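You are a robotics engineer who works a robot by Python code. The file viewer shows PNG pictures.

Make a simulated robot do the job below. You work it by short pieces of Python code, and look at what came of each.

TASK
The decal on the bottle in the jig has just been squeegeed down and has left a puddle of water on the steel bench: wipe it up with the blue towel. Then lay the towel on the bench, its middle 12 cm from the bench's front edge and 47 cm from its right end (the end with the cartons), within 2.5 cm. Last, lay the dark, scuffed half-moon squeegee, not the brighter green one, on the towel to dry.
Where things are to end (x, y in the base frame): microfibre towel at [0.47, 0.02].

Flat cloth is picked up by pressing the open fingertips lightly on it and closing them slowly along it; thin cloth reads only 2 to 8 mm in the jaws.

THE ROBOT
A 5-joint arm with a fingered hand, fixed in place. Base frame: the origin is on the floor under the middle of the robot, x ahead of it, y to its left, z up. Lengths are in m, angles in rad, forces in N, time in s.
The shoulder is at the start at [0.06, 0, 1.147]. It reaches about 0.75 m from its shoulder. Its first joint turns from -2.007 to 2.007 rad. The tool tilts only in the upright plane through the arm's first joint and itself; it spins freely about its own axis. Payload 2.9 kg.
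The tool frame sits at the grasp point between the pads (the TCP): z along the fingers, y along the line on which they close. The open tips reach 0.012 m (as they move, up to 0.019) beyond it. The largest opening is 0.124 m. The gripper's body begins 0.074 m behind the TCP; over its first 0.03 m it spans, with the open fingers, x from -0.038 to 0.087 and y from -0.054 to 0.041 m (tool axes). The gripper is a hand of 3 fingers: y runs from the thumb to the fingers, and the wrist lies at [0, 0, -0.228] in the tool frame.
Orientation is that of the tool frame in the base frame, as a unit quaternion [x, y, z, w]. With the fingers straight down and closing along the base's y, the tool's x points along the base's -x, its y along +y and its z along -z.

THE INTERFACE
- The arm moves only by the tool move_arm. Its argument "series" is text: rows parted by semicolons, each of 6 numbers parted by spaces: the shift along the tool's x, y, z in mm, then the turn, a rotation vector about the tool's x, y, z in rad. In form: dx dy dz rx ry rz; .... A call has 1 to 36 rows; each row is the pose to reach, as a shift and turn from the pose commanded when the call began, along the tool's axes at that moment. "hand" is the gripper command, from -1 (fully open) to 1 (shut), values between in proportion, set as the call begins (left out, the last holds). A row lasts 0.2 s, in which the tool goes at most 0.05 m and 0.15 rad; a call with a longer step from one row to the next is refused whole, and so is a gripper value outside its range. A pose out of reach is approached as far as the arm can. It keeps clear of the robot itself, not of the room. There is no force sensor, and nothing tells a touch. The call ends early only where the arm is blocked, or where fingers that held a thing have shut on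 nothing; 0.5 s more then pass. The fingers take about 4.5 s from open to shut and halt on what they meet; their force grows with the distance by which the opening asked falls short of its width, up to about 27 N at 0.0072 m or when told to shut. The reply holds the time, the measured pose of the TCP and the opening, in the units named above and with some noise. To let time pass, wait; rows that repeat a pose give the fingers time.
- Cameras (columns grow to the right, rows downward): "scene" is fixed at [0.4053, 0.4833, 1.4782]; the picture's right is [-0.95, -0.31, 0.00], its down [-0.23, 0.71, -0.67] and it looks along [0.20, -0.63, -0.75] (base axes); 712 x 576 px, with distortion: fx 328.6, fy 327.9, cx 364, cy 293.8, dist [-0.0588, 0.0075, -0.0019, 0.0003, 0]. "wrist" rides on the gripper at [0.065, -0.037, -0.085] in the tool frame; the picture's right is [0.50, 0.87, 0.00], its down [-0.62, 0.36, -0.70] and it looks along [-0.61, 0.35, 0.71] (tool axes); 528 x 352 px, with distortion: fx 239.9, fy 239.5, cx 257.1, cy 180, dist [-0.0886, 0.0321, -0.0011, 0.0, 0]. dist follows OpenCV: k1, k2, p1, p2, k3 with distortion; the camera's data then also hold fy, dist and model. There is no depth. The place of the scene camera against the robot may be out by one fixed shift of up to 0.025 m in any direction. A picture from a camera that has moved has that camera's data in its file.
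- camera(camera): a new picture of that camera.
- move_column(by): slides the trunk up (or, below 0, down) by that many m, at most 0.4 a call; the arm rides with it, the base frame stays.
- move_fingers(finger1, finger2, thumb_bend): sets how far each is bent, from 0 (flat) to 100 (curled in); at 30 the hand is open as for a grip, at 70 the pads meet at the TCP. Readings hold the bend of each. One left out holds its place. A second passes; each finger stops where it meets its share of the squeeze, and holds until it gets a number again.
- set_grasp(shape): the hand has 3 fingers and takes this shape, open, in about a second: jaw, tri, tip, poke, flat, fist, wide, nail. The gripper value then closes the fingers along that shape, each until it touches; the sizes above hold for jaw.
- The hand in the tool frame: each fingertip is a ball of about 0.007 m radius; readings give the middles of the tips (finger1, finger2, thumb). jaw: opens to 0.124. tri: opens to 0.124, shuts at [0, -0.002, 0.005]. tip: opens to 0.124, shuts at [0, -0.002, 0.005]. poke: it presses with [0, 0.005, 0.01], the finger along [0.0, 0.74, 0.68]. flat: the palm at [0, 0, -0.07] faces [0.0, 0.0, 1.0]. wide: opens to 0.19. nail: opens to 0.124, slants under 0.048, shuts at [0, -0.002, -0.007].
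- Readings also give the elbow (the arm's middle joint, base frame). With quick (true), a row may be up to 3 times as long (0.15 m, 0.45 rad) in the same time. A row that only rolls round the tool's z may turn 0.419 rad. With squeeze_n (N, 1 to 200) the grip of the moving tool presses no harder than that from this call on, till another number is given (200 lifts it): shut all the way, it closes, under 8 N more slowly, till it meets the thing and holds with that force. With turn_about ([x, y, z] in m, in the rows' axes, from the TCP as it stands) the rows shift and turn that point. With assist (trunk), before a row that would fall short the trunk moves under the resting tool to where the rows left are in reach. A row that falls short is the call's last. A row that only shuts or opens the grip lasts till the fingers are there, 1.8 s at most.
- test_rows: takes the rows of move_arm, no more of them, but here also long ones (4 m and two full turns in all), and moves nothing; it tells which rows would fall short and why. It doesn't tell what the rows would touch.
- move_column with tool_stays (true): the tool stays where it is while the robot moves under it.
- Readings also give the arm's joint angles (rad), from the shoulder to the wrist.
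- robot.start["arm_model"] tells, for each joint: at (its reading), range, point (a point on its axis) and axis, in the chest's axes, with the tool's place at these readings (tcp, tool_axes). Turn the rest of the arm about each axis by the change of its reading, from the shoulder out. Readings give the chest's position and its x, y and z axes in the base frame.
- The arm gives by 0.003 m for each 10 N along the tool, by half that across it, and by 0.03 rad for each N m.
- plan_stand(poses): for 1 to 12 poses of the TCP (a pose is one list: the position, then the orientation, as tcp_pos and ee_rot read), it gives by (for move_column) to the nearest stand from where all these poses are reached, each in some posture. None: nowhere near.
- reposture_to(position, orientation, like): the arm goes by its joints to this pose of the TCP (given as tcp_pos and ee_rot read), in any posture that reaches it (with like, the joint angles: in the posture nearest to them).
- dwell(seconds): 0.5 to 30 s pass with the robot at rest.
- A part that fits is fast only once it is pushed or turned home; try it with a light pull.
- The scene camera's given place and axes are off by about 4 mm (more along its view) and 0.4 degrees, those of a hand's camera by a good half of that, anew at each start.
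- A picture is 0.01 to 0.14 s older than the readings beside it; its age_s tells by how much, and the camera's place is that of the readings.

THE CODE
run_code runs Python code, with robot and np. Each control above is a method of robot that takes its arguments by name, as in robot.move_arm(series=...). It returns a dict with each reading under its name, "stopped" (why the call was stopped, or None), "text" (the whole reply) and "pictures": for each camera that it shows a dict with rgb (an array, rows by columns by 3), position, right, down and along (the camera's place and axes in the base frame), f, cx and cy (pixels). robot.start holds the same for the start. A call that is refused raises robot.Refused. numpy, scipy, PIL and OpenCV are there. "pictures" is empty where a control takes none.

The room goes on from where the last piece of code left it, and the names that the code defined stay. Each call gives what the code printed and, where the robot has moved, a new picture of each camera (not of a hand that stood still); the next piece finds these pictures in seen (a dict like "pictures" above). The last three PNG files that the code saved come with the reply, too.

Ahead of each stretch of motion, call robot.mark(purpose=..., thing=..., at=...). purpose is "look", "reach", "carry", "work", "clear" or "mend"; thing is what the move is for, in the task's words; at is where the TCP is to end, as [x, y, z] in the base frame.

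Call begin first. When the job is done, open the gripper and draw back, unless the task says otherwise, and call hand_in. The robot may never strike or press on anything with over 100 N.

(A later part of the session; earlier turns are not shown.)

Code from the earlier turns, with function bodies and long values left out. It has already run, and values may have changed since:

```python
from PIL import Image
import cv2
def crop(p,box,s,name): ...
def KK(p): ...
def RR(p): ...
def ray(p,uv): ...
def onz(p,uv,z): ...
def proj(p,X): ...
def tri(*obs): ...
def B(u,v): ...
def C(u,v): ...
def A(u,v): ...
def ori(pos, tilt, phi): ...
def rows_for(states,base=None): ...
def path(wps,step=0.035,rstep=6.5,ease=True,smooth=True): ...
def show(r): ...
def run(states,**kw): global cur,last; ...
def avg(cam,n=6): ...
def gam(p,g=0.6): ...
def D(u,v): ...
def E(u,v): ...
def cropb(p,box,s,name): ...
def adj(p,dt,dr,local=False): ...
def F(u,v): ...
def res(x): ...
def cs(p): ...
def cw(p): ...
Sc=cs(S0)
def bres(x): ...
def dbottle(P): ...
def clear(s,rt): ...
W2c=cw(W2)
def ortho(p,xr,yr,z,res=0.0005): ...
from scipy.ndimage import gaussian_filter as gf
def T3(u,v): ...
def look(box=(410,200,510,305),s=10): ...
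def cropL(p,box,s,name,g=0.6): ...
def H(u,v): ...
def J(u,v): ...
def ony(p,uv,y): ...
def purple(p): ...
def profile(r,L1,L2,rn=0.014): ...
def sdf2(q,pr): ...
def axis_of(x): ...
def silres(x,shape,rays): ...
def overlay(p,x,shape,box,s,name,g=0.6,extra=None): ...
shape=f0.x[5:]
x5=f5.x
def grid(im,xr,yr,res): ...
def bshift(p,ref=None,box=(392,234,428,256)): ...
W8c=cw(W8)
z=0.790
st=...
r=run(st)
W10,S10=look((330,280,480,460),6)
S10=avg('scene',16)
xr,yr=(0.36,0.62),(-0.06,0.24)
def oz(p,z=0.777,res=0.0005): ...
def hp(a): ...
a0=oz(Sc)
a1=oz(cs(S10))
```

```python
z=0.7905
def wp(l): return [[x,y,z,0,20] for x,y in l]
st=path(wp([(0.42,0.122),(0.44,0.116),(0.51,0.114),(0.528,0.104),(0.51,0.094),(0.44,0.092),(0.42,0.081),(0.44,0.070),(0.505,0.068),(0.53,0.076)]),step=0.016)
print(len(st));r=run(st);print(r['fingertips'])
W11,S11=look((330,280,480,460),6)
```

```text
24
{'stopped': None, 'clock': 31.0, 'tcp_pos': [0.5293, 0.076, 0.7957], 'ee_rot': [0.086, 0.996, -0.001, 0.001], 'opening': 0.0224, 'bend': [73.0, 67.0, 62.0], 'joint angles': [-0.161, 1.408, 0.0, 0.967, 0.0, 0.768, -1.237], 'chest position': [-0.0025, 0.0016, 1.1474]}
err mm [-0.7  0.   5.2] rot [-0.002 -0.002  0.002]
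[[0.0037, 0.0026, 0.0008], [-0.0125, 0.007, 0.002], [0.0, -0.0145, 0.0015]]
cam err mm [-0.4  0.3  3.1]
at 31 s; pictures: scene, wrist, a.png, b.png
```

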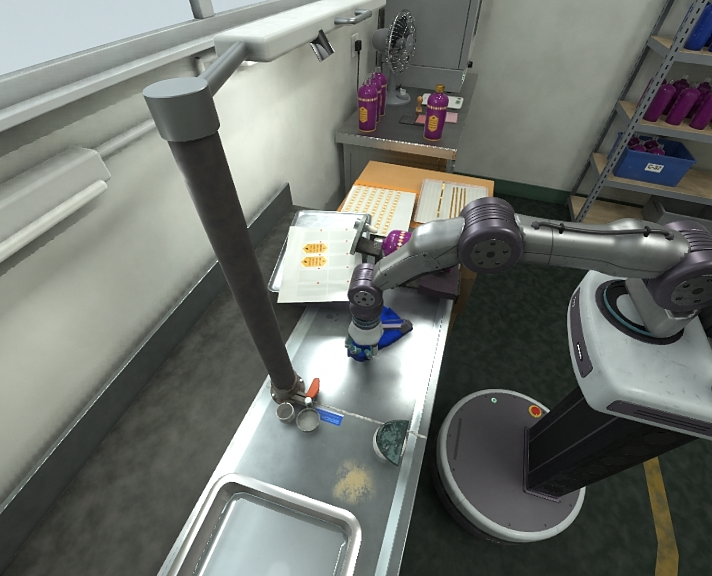

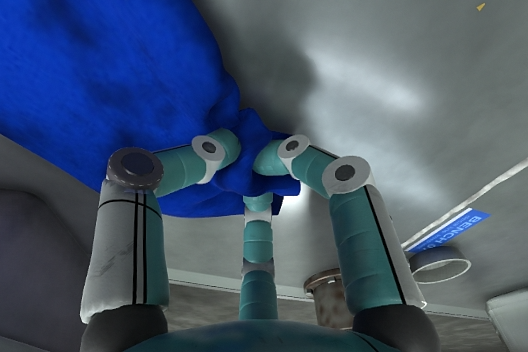

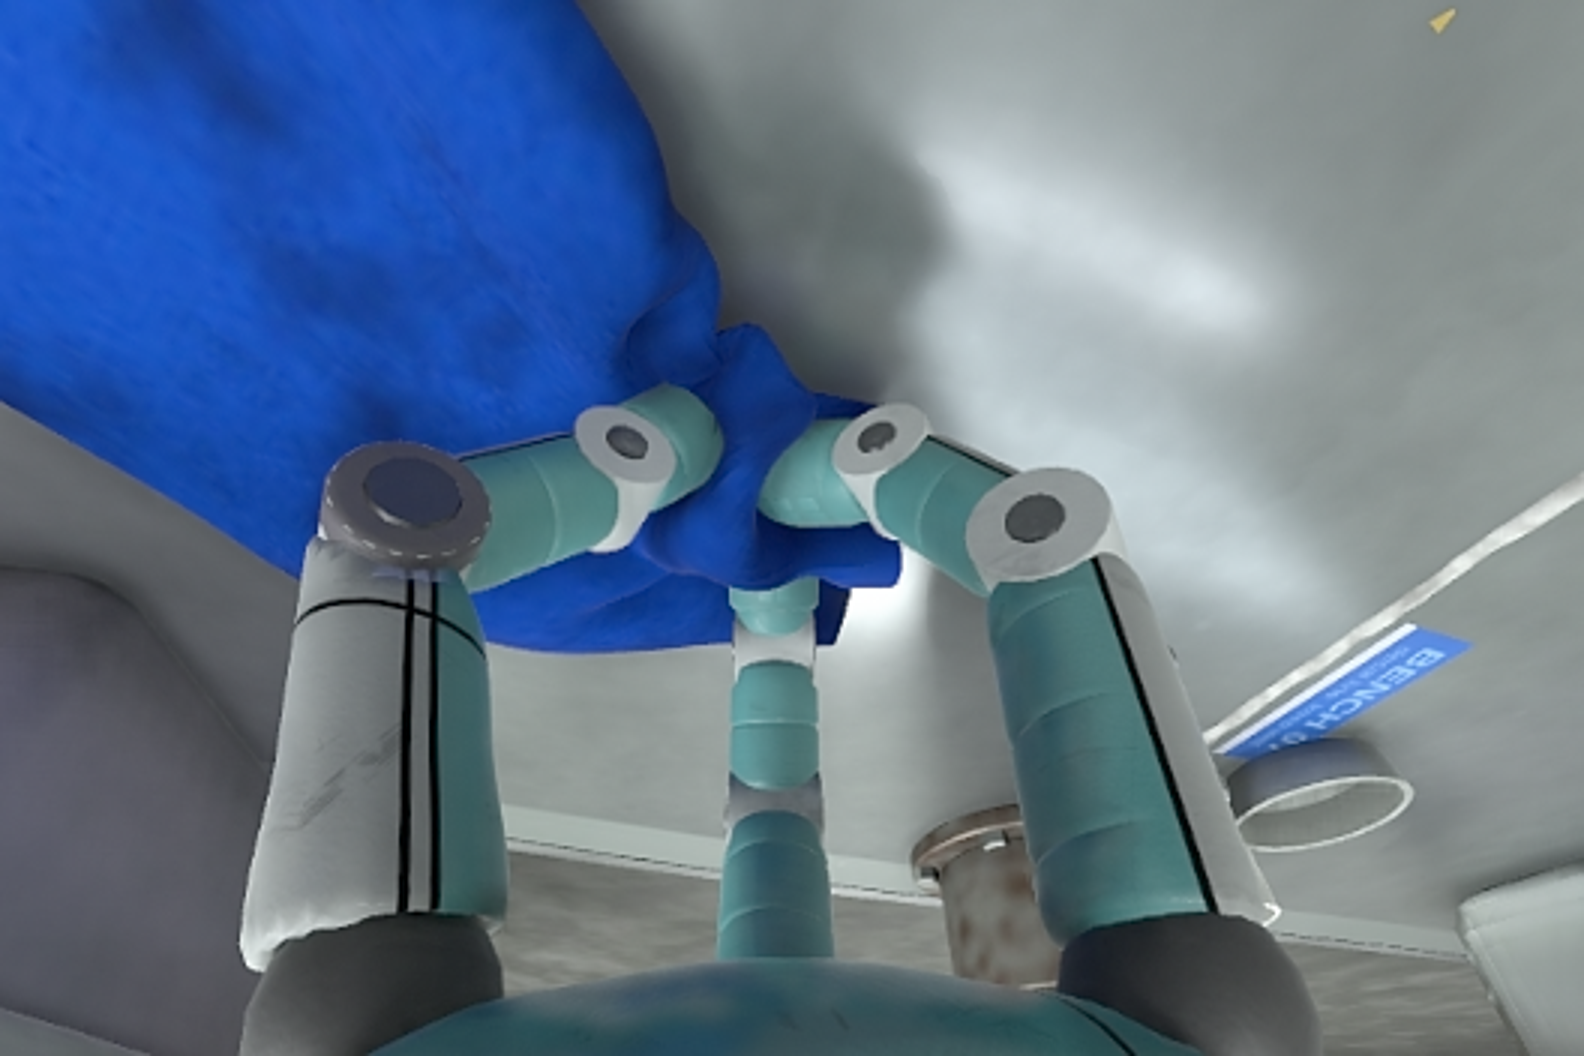

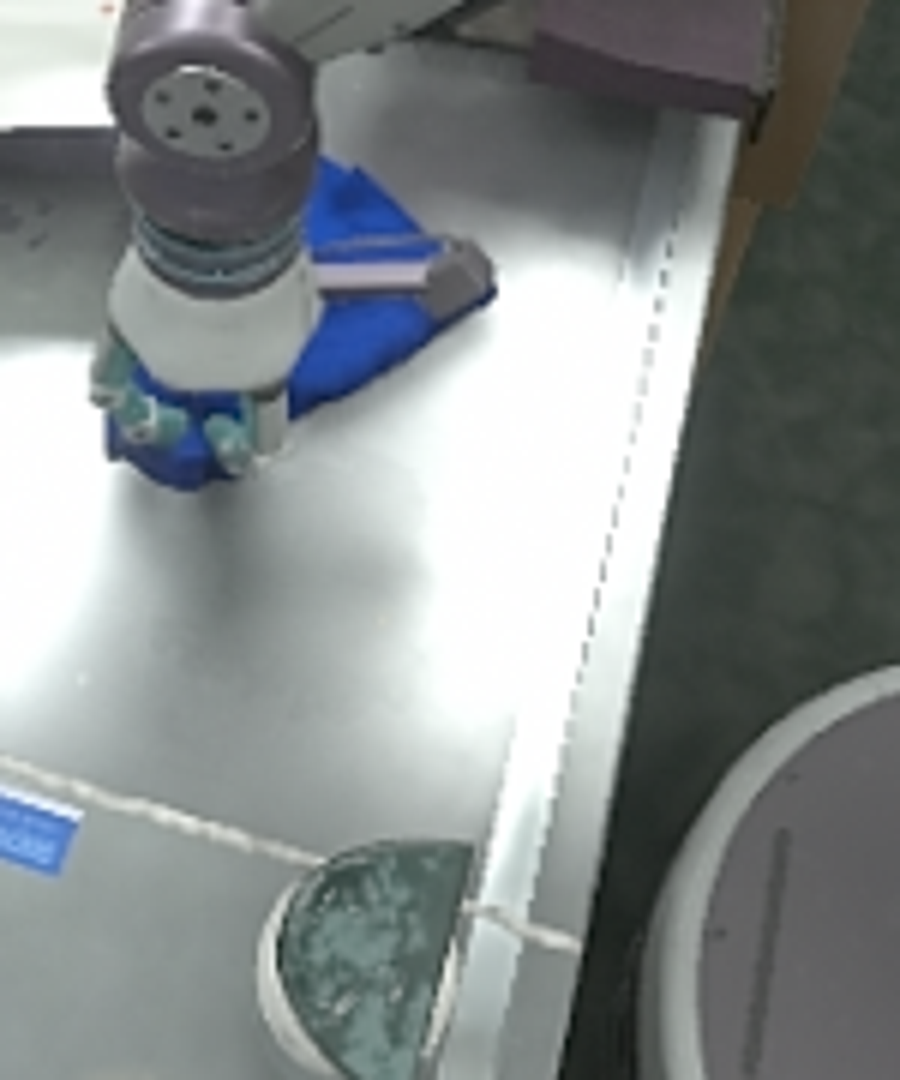

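```python
S11=avg('scene',20);W11=avg('wrist',12)
def hp(a,k=14):
    g=a.mean(2);d=gf(g,2)-cv2.medianBlur(np.clip(gf(g,3),0,255).astype(np.uint8),51);return np.repeat((128+k*d)[...,None],3,2)
a1=oz(cs(S11));a2=oz(cw(W11))
Image.fromarray(np.vstack([np.hstack([grid(a,xr,yr,0.0005) for a in(a0,a1,a2)]),np.hstack([grid(hp(a),xr,yr,0.0005) for a in(a0,a1,a2)])])).save('a.png')
```

```text
at 31 s; pictures: a.png
```

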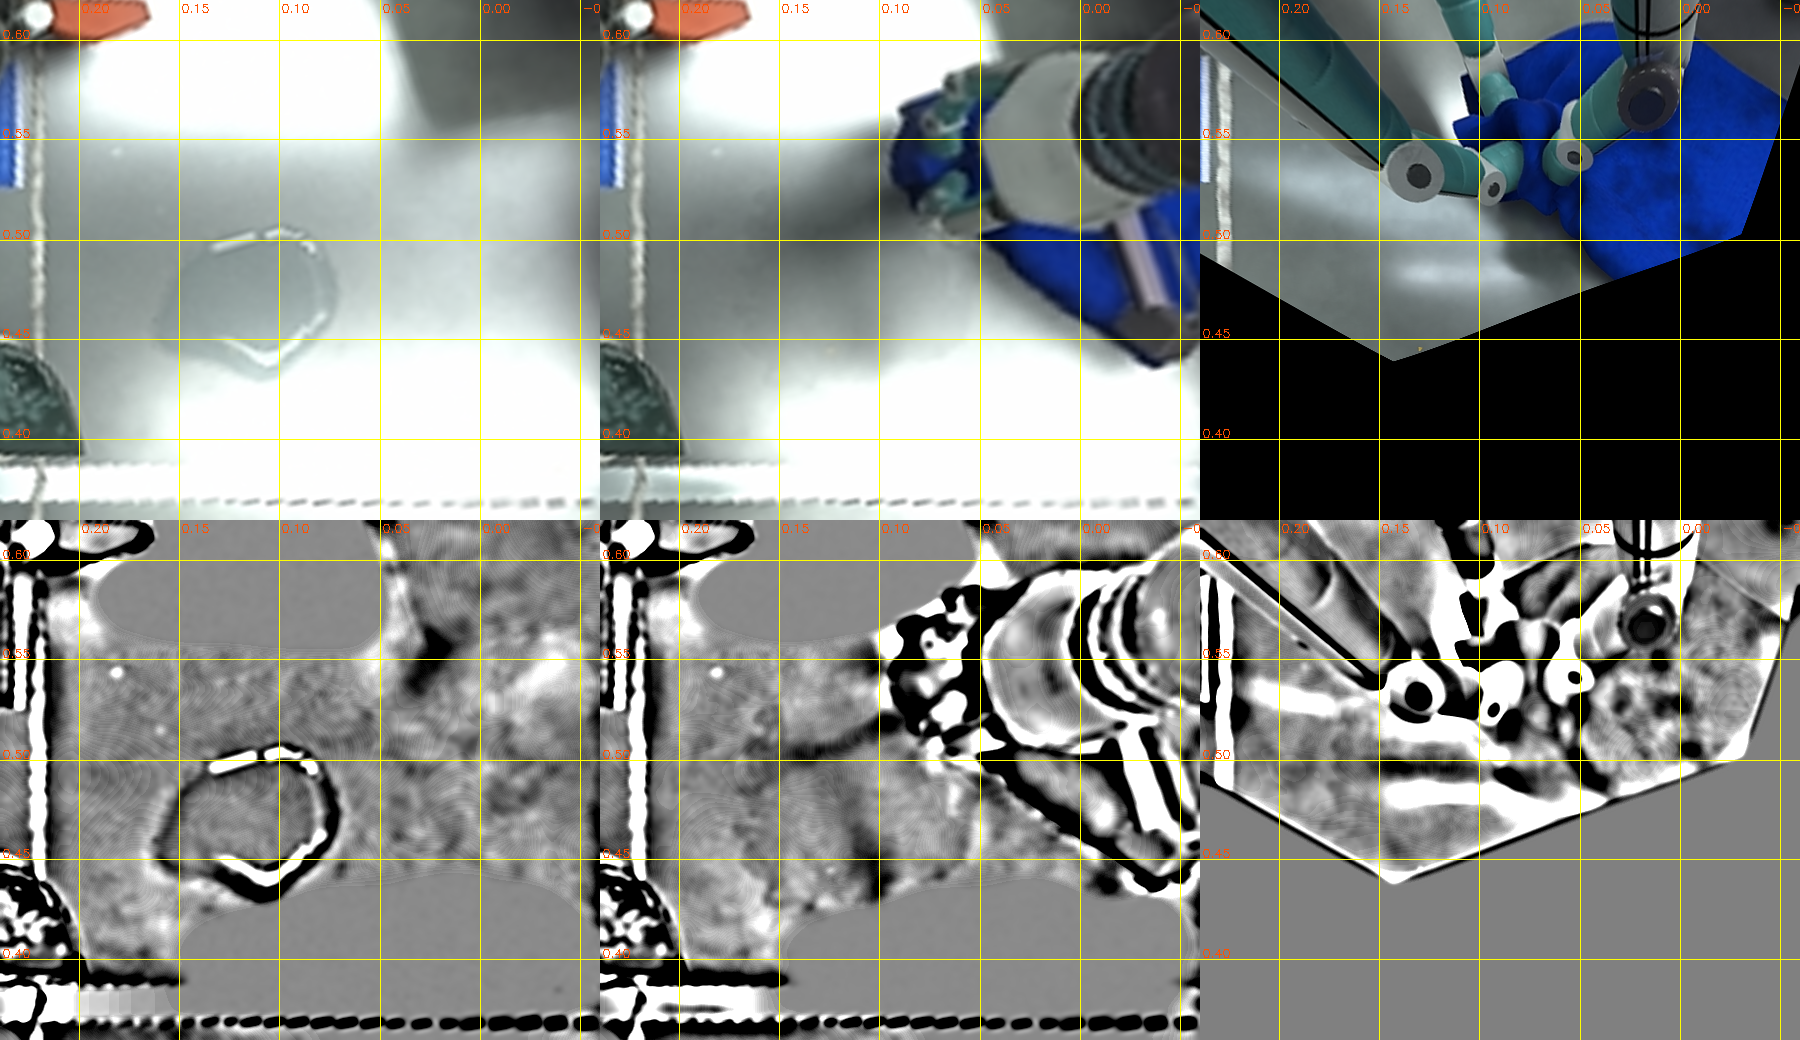

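```python
xr2,yr2=(0.42,0.56),(0.10,0.21)
ims=[]
for q in (Sc,cs(S10),cs(S11)):
    g=ortho(q,xr2,yr2,0.777,0.0003).mean(2);d=gf(g,3)-gf(g,14);ims.append(np.clip(128+30*d,0,255))
Image.fromarray(np.hstack(ims).astype(np.uint8)).save('a.png')
xr,yr=(0.36,0.62),(-0.12,0.18)
Image.fromarray(np.hstack([grid(oz(gam(q),0.787),xr,yr,0.0005) for q in(cs(S11),cw(W11))])).save('b.png')
Image.fromarray(np.hstack([grid(oz(gam(q),0.787),xr,yr,0.0005) for q in(cs(S10),cw(W10))])).save('c.png')
```

```text
at 31 s; pictures: a.png, b.png, c.png
```

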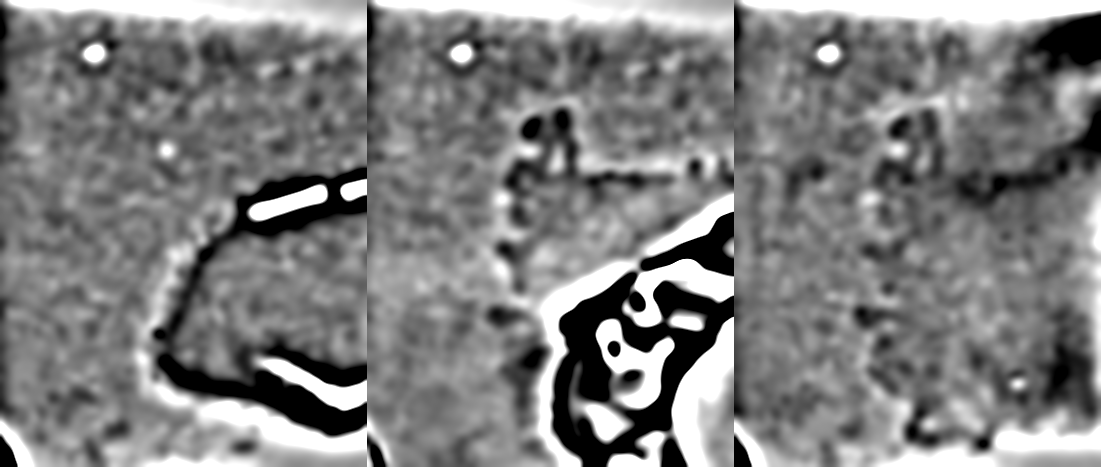

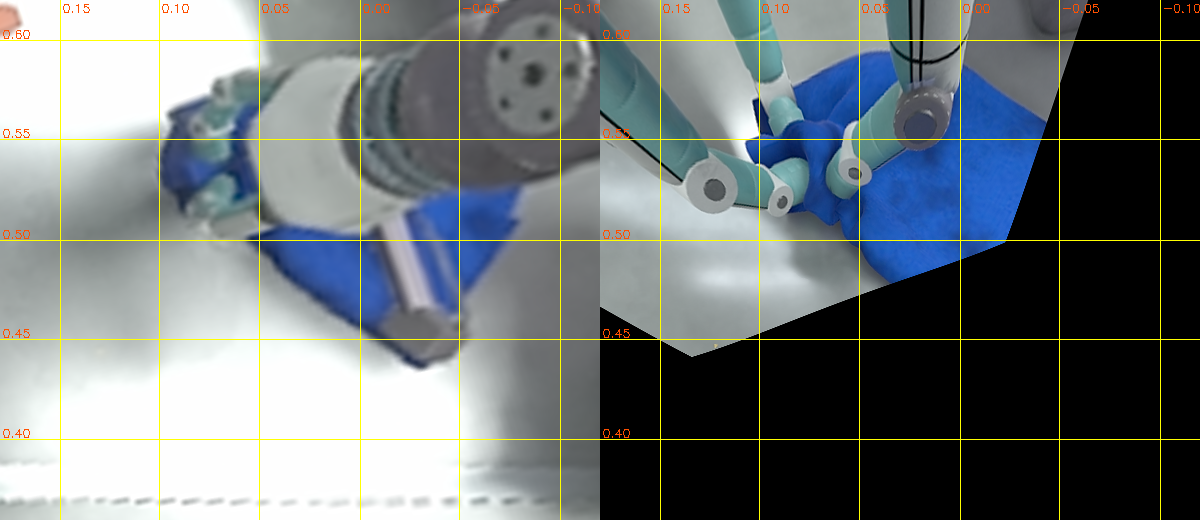

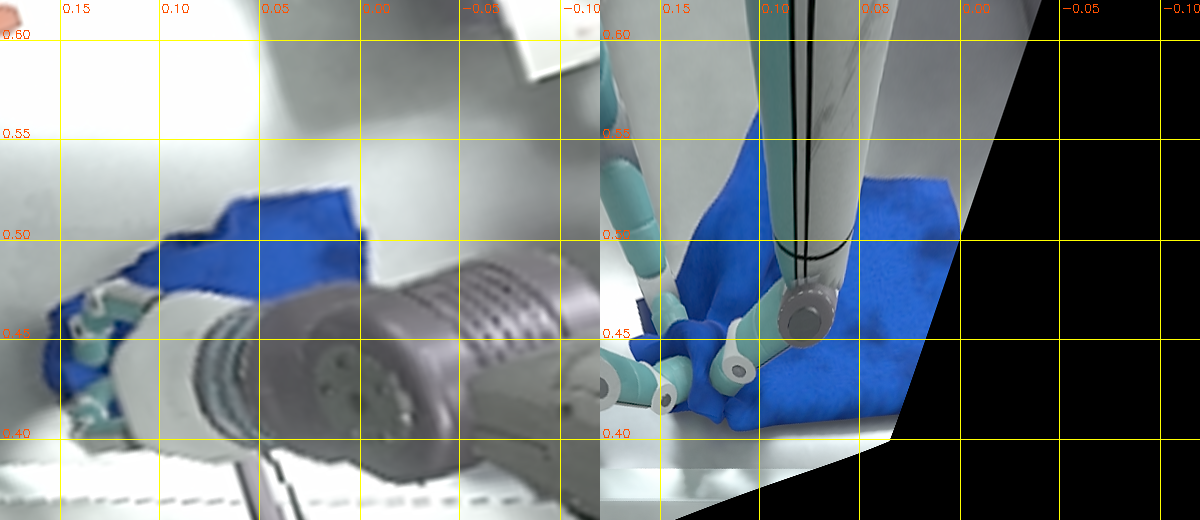

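```python
z=0.792
st=path(wp([(0.527,0.115),(0.522,0.162),(0.50,0.178),(0.466,0.174),(0.448,0.15),(0.445,0.11)]),step=0.017)
r=run(st)
robot.mark(purpose='carry',thing='blue towel',at=[0.47,0.085,0.797])
z=0.796
st=path(wp([(0.44,0.078),(0.447,0.064),(0.471,0.085)]),step=0.016)
r=run(st)
W12,S12=look((330,280,480,460),6)
Image.fromarray(np.hstack([grid(oz(gam(q),0.787),xr,yr,0.0005) for q in(cs(S12),cw(W12))])).save('a.png')
```

```text
{'stopped': None, 'clock': 34.3, 'tcp_pos': [0.4457, 0.1136, 0.7959], 'ee_rot': [0.086, 0.996, 0.0, 0.003], 'opening': 0.0224, 'bend': [74.0, 67.0, 62.0], 'joint angles': [-0.281, 1.204, 0.0, 1.56, 0.0, 0.368, -1.117], 'chest position': [0.0006, 0.0016, 1.1477]}
err mm [0.7 3.6 3.9] rot [-0.001 -0.006  0.002]
{'stopped': None, 'clock': 36.1, 'tcp_pos': [0.47, 0.0841, 0.7967], 'ee_rot': [0.086, 0.996, -0.001, -0.001], 'opening': 0.0219, 'bend': [74.0, 67.0, 62.0], 'joint angles': [-0.202, 1.236, 0.0, 1.443, 0.0, 0.463, -1.194], 'chest position': [0.0026, 0.0014, 1.1481]}
err mm [-1.  -0.9  0.7] rot [-0.002  0.002  0.002]
cam err mm [-0.6 -0.7 -1.2]
at 36 s; pictures: scene, wrist, b.png, a.png
```

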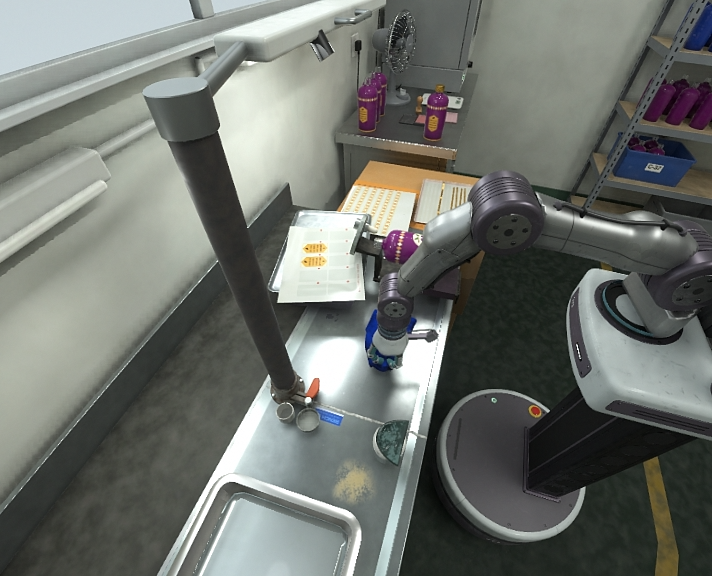

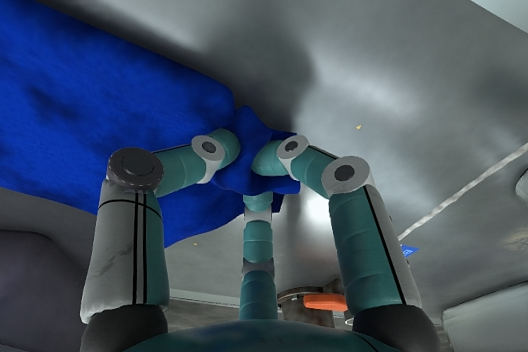

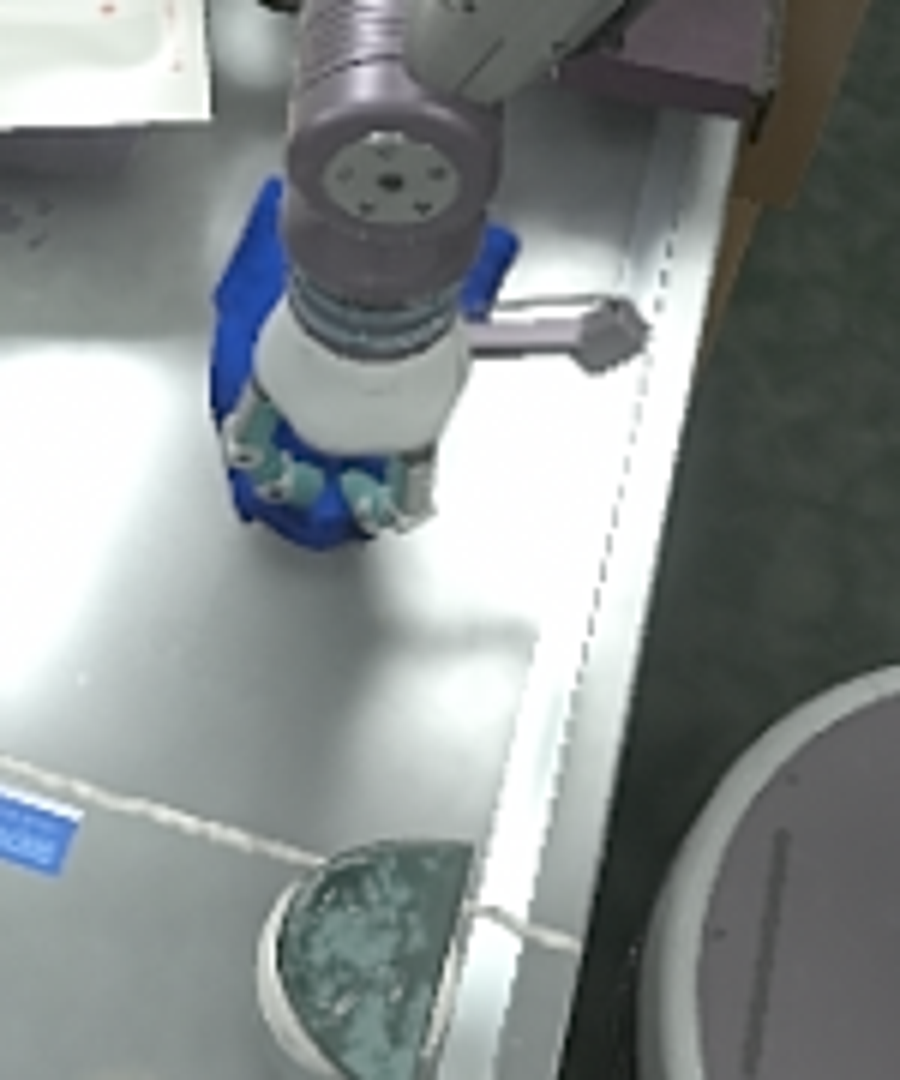

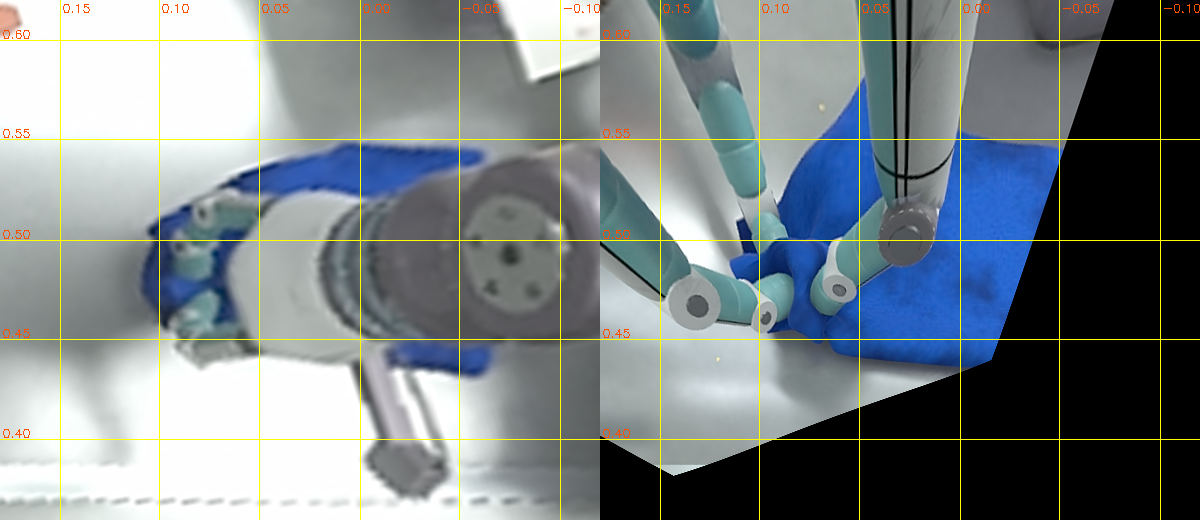

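```python
robot.mark(purpose='carry',thing='blue towel',at=[0.438,0.072,0.796])
r=run(path(wp([(0.438,0.072)]),step=0.012))
W13,S13=look((330,280,480,460),6)
Image.fromarray(np.hstack([grid(oz(gam(q),0.787),xr,yr,0.0005) for q in(cs(S13),cw(W13))])).save('a.png')
```

```text
{'stopped': None, 'clock': 37.5, 'tcp_pos': [0.4379, 0.0724, 0.7969], 'ee_rot': [0.086, 0.996, 0.0, 0.0], 'opening': 0.0218, 'bend': [74.0, 67.0, 62.0], 'joint angles': [-0.187, 1.171, 0.0, 1.663, 0.0, 0.304, -1.21], 'chest position': [0.0028, 0.0014, 1.1481]}
err mm [-0.1  0.4  0.9] rot [0.    0.    0.002]
cam err mm [-0.9  0.3 -1.5]
at 37 s; pictures: scene, wrist, b.png, a.png
```

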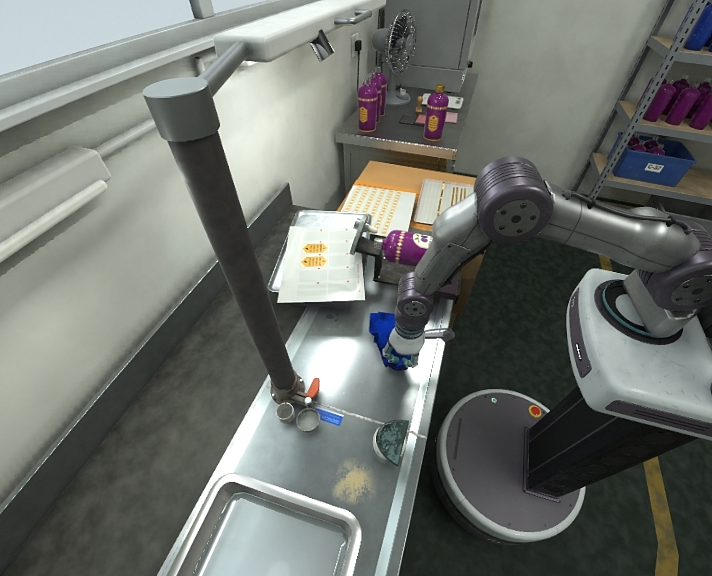

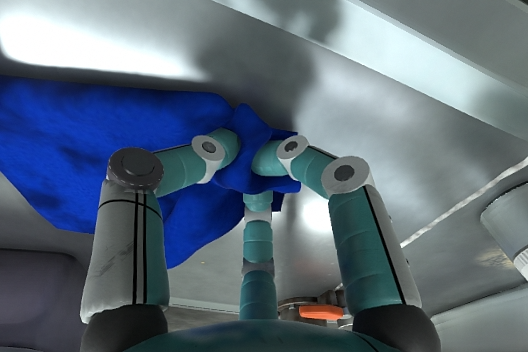

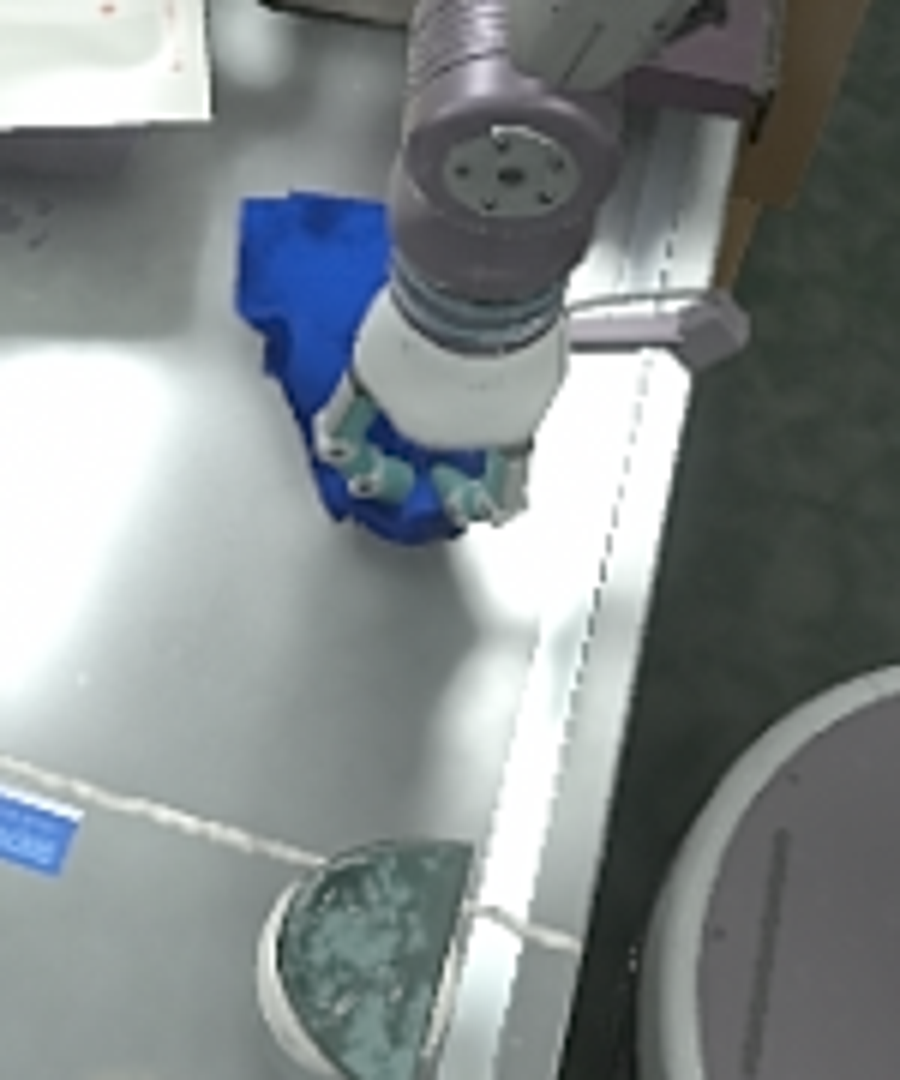

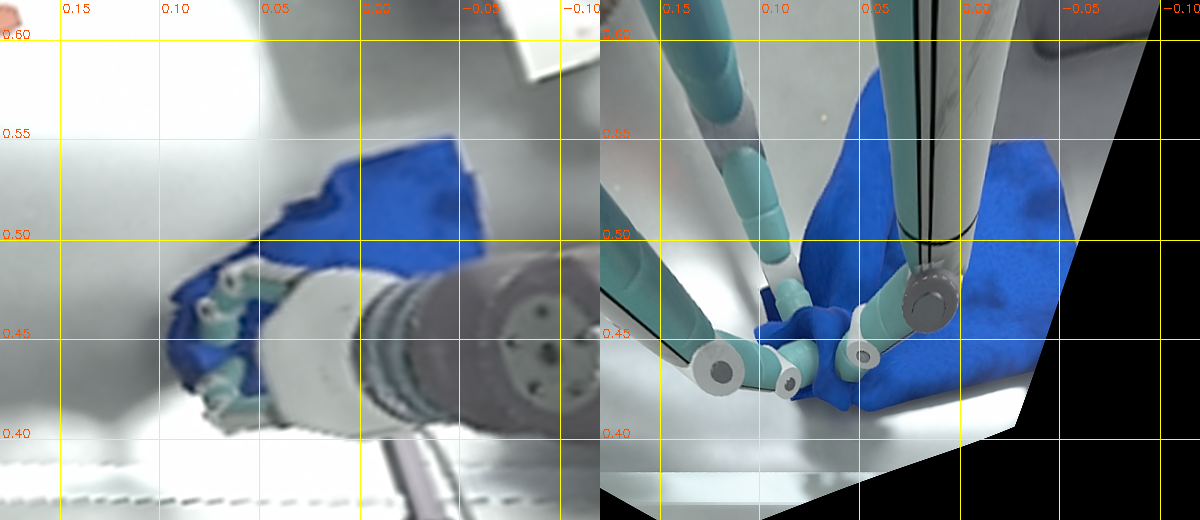

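```python
robot.mark(purpose='clear',thing='blue towel',at=[0.435,0.06,0.90])
st=np.array([[0.438,0.072,zz,0,20] for zz in (0.796,0.796,0.796,0.796,0.797,0.799,0.803,0.812,0.828,0.85)]+[[0.437,0.068,0.875,0,21],[0.436,0.06,0.90,0,22]])
r=run(st,hand=-1)
W14,S14=look((330,280,480,460),6)
Image.fromarray(np.hstack([grid(oz(gam(q),0.787),xr,yr,0.0005) for q in(cs(S14),cw(W14))])).save('a.png')
```

```text
{'stopped': None, 'clock': 41.3, 'tcp_pos': [0.4357, 0.0589, 0.9003], 'ee_rot': [0.071, 0.997, -0.001, 0.001], 'opening': 0.1241, 'bend': [30.0, 30.0, 30.0], 'joint angles': [-0.155, 0.862, 0.0, 1.794, 0.0, 0.48, -1.276], 'chest position': [0.0022, 0.0011, 1.1481]}
err mm [-0.3 -1.1  0.3] rot [-0.002 -0.002 -0.003]
cam err mm [ 1.2 -2.2 -1.9]
at 41 s; pictures: scene, wrist, b.png, a.png
```

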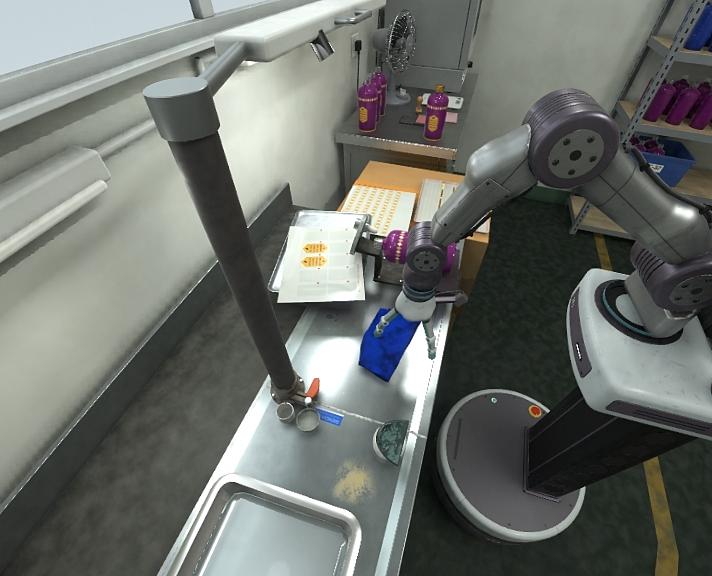

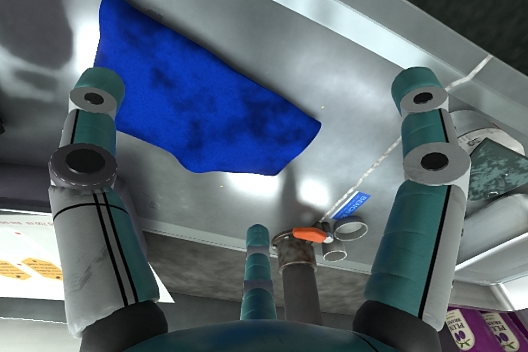

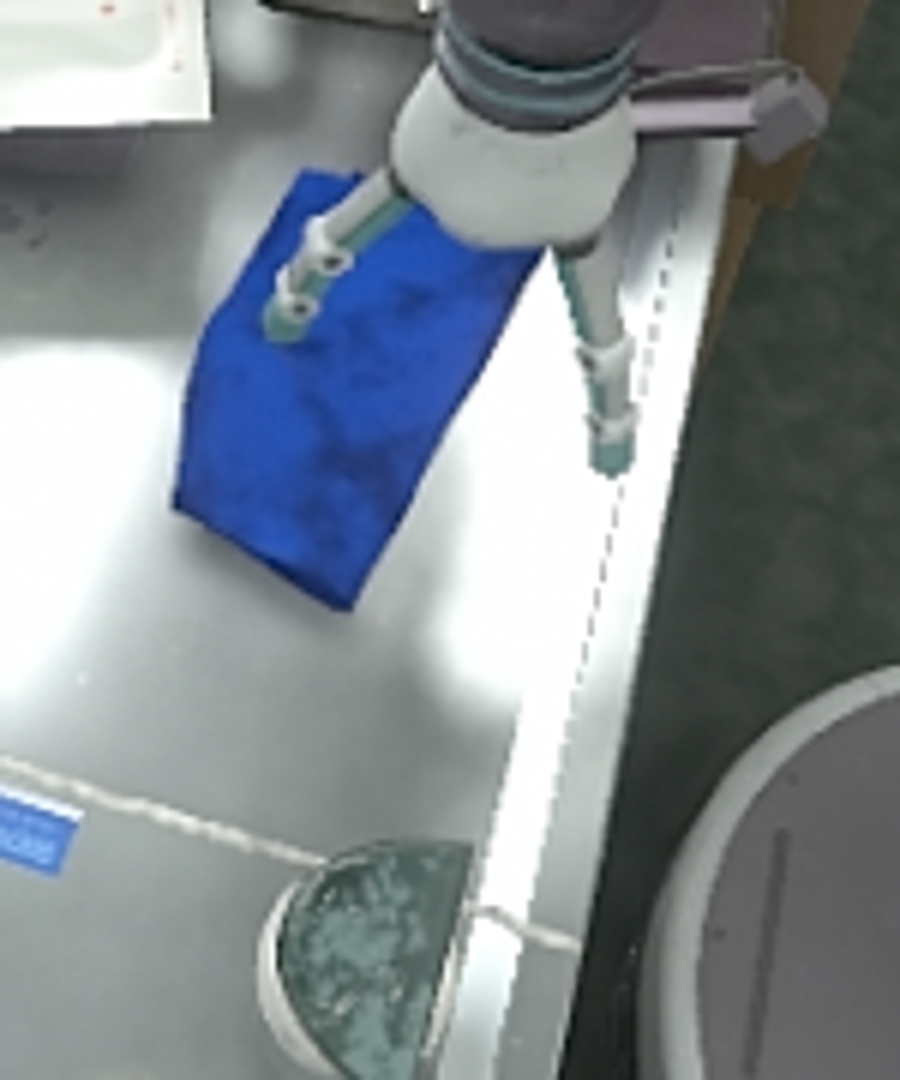

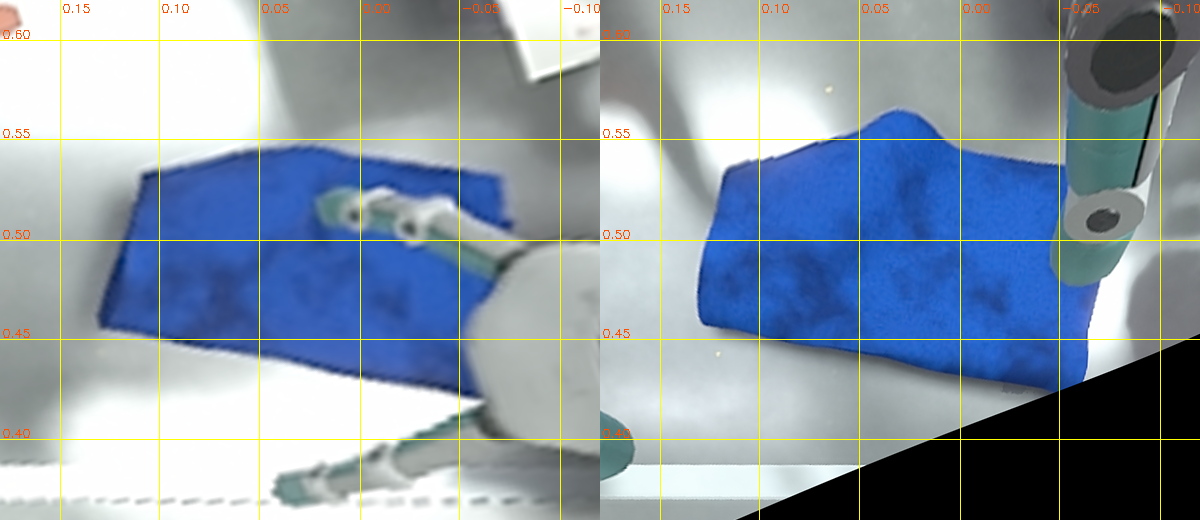

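```python
robot.mark(purpose='mend',thing='blue towel',at=[0.466,0.018,0.793])
st=path([[0.478,0.031,0.85,0,22],[0.487,0.025,0.812,0,22]],step=0.016)
st=np.vstack([st,[[0.487,0.025,0.802,0,22],[0.487,0.025,0.795,0,22],[0.487,0.025,0.7925,0,22]],[[0.487-0.021*u,0.025-0.007*u,0.7925,0,22] for u in(0.15,0.4,0.65,0.87,1)]])
r=run(st,hand=-0.16)
W15,S15=look((330,280,480,460),6)
Image.fromarray(np.hstack([grid(oz(gam(q),0.787),xr,yr,0.0005) for q in(cs(S15),cw(W15))])).save('a.png')
```

```text
{'stopped': None, 'clock': 45.0, 'tcp_pos': [0.4686, 0.0185, 0.7969], 'ee_rot': [0.071, 0.997, 0.0, 0.004], 'opening': 0.0715, 'bend': [48.0, 46.0, 47.0], 'joint angles': [-0.044, 1.213, 0.0, 1.525, 0.0, 0.398, -1.388], 'chest position': [0.0005, 0.0014, 1.1476]}
err mm [2.6 0.5 4.4] rot [-0.001 -0.008 -0.003]
cam err mm [ 0.8 -0.3  2.4]
at 45 s; pictures: scene, wrist, b.png, a.png
```

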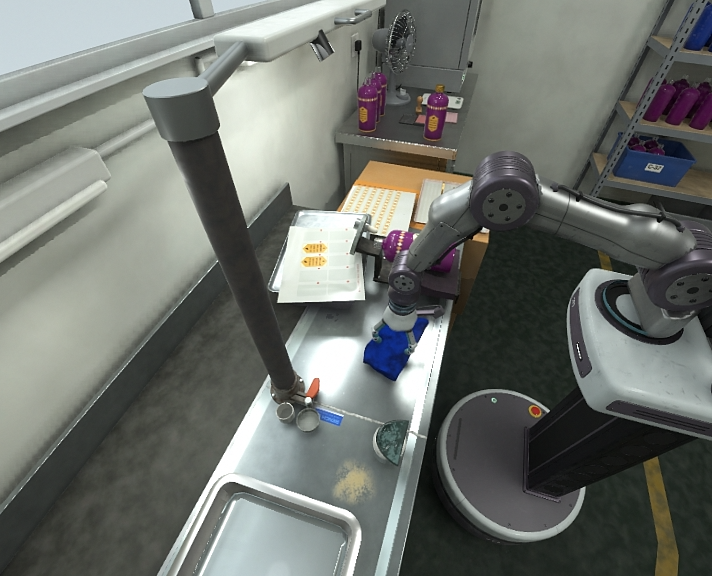

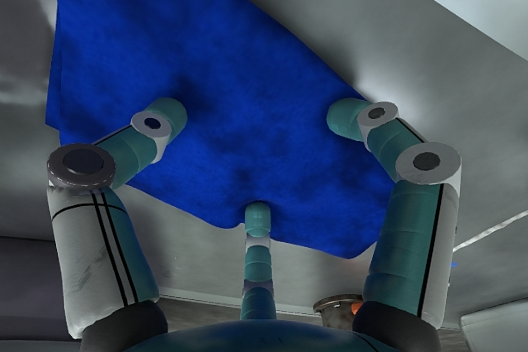

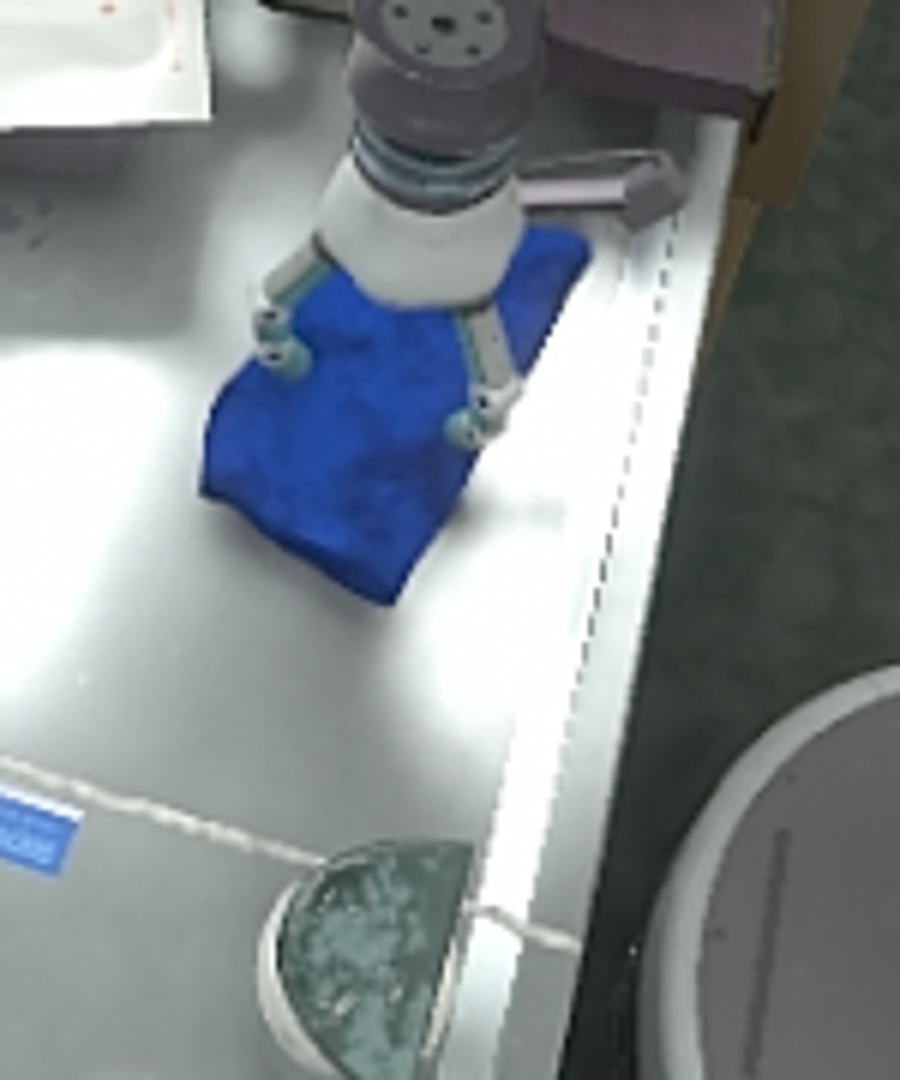

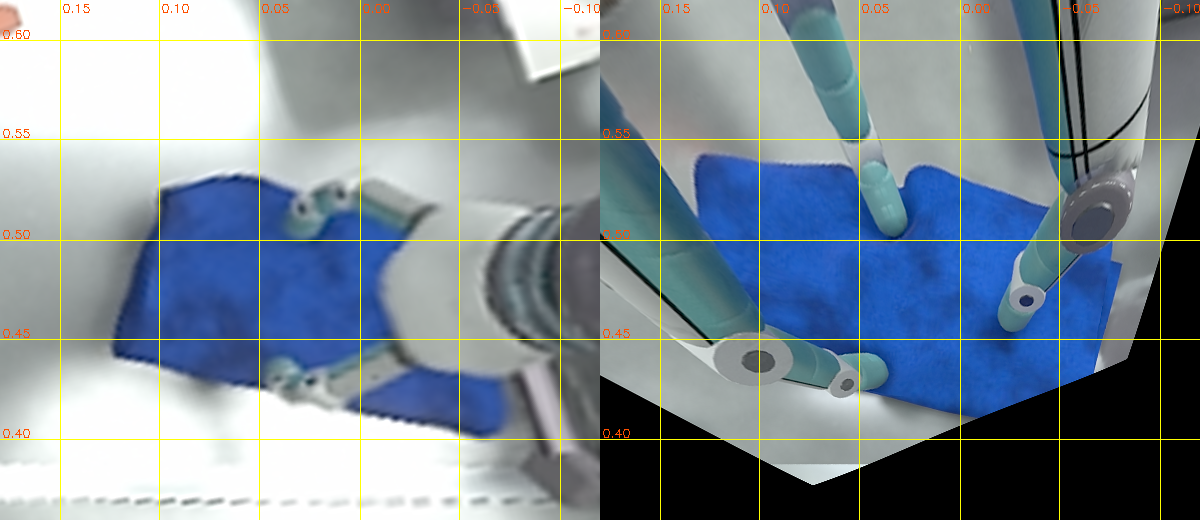

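```python
robot.mark(purpose='mend',thing='bottle in the jig',at=[0.459,-0.179,0.905])
st=path([[0.465,0.018,0.83,0,22],[0.455,-0.005,0.93,0,25],[0.455,-0.08,0.99,0,28],[0.459,-0.179,0.985,0,30]],step=0.03)
print(len(st),np.min([clear(s,0.069) for s in st],0))
r=run(st,hand=-1)
W16=avg('wrist',12);S16=avg('scene',12);W16c=cw(W16);S16c=cs(S16)
overlay(W16c,x5,shape,np.array((0,0,528,352)),3,'a.png');cropL(W16,(130,170,260,290),9,'b.png');overlay(S16c,x5,shape,np.array((345,185,485,315)),8,'c.png')
```

```text
13 [41. 18. 17. 92.]
{'stopped': None, 'clock': 48.4, 'tcp_pos': [0.4604, -0.1801, 0.984], 'ee_rot': [0.002, 1.0, -0.001, -0.001], 'opening': 0.1235, 'bend': [30.0, 29.0, 28.0], 'joint angles': [0.424, 0.822, 0.0, 1.4, 0.0, 0.922, -1.99], 'chest position': [0.0012, -0.0002, 1.1469]}
err mm [ 1.4 -1.1 -1. ] rot [-0.002  0.002 -0.004]
at 48 s; pictures: scene, wrist, a.png, b.png, c.png
```

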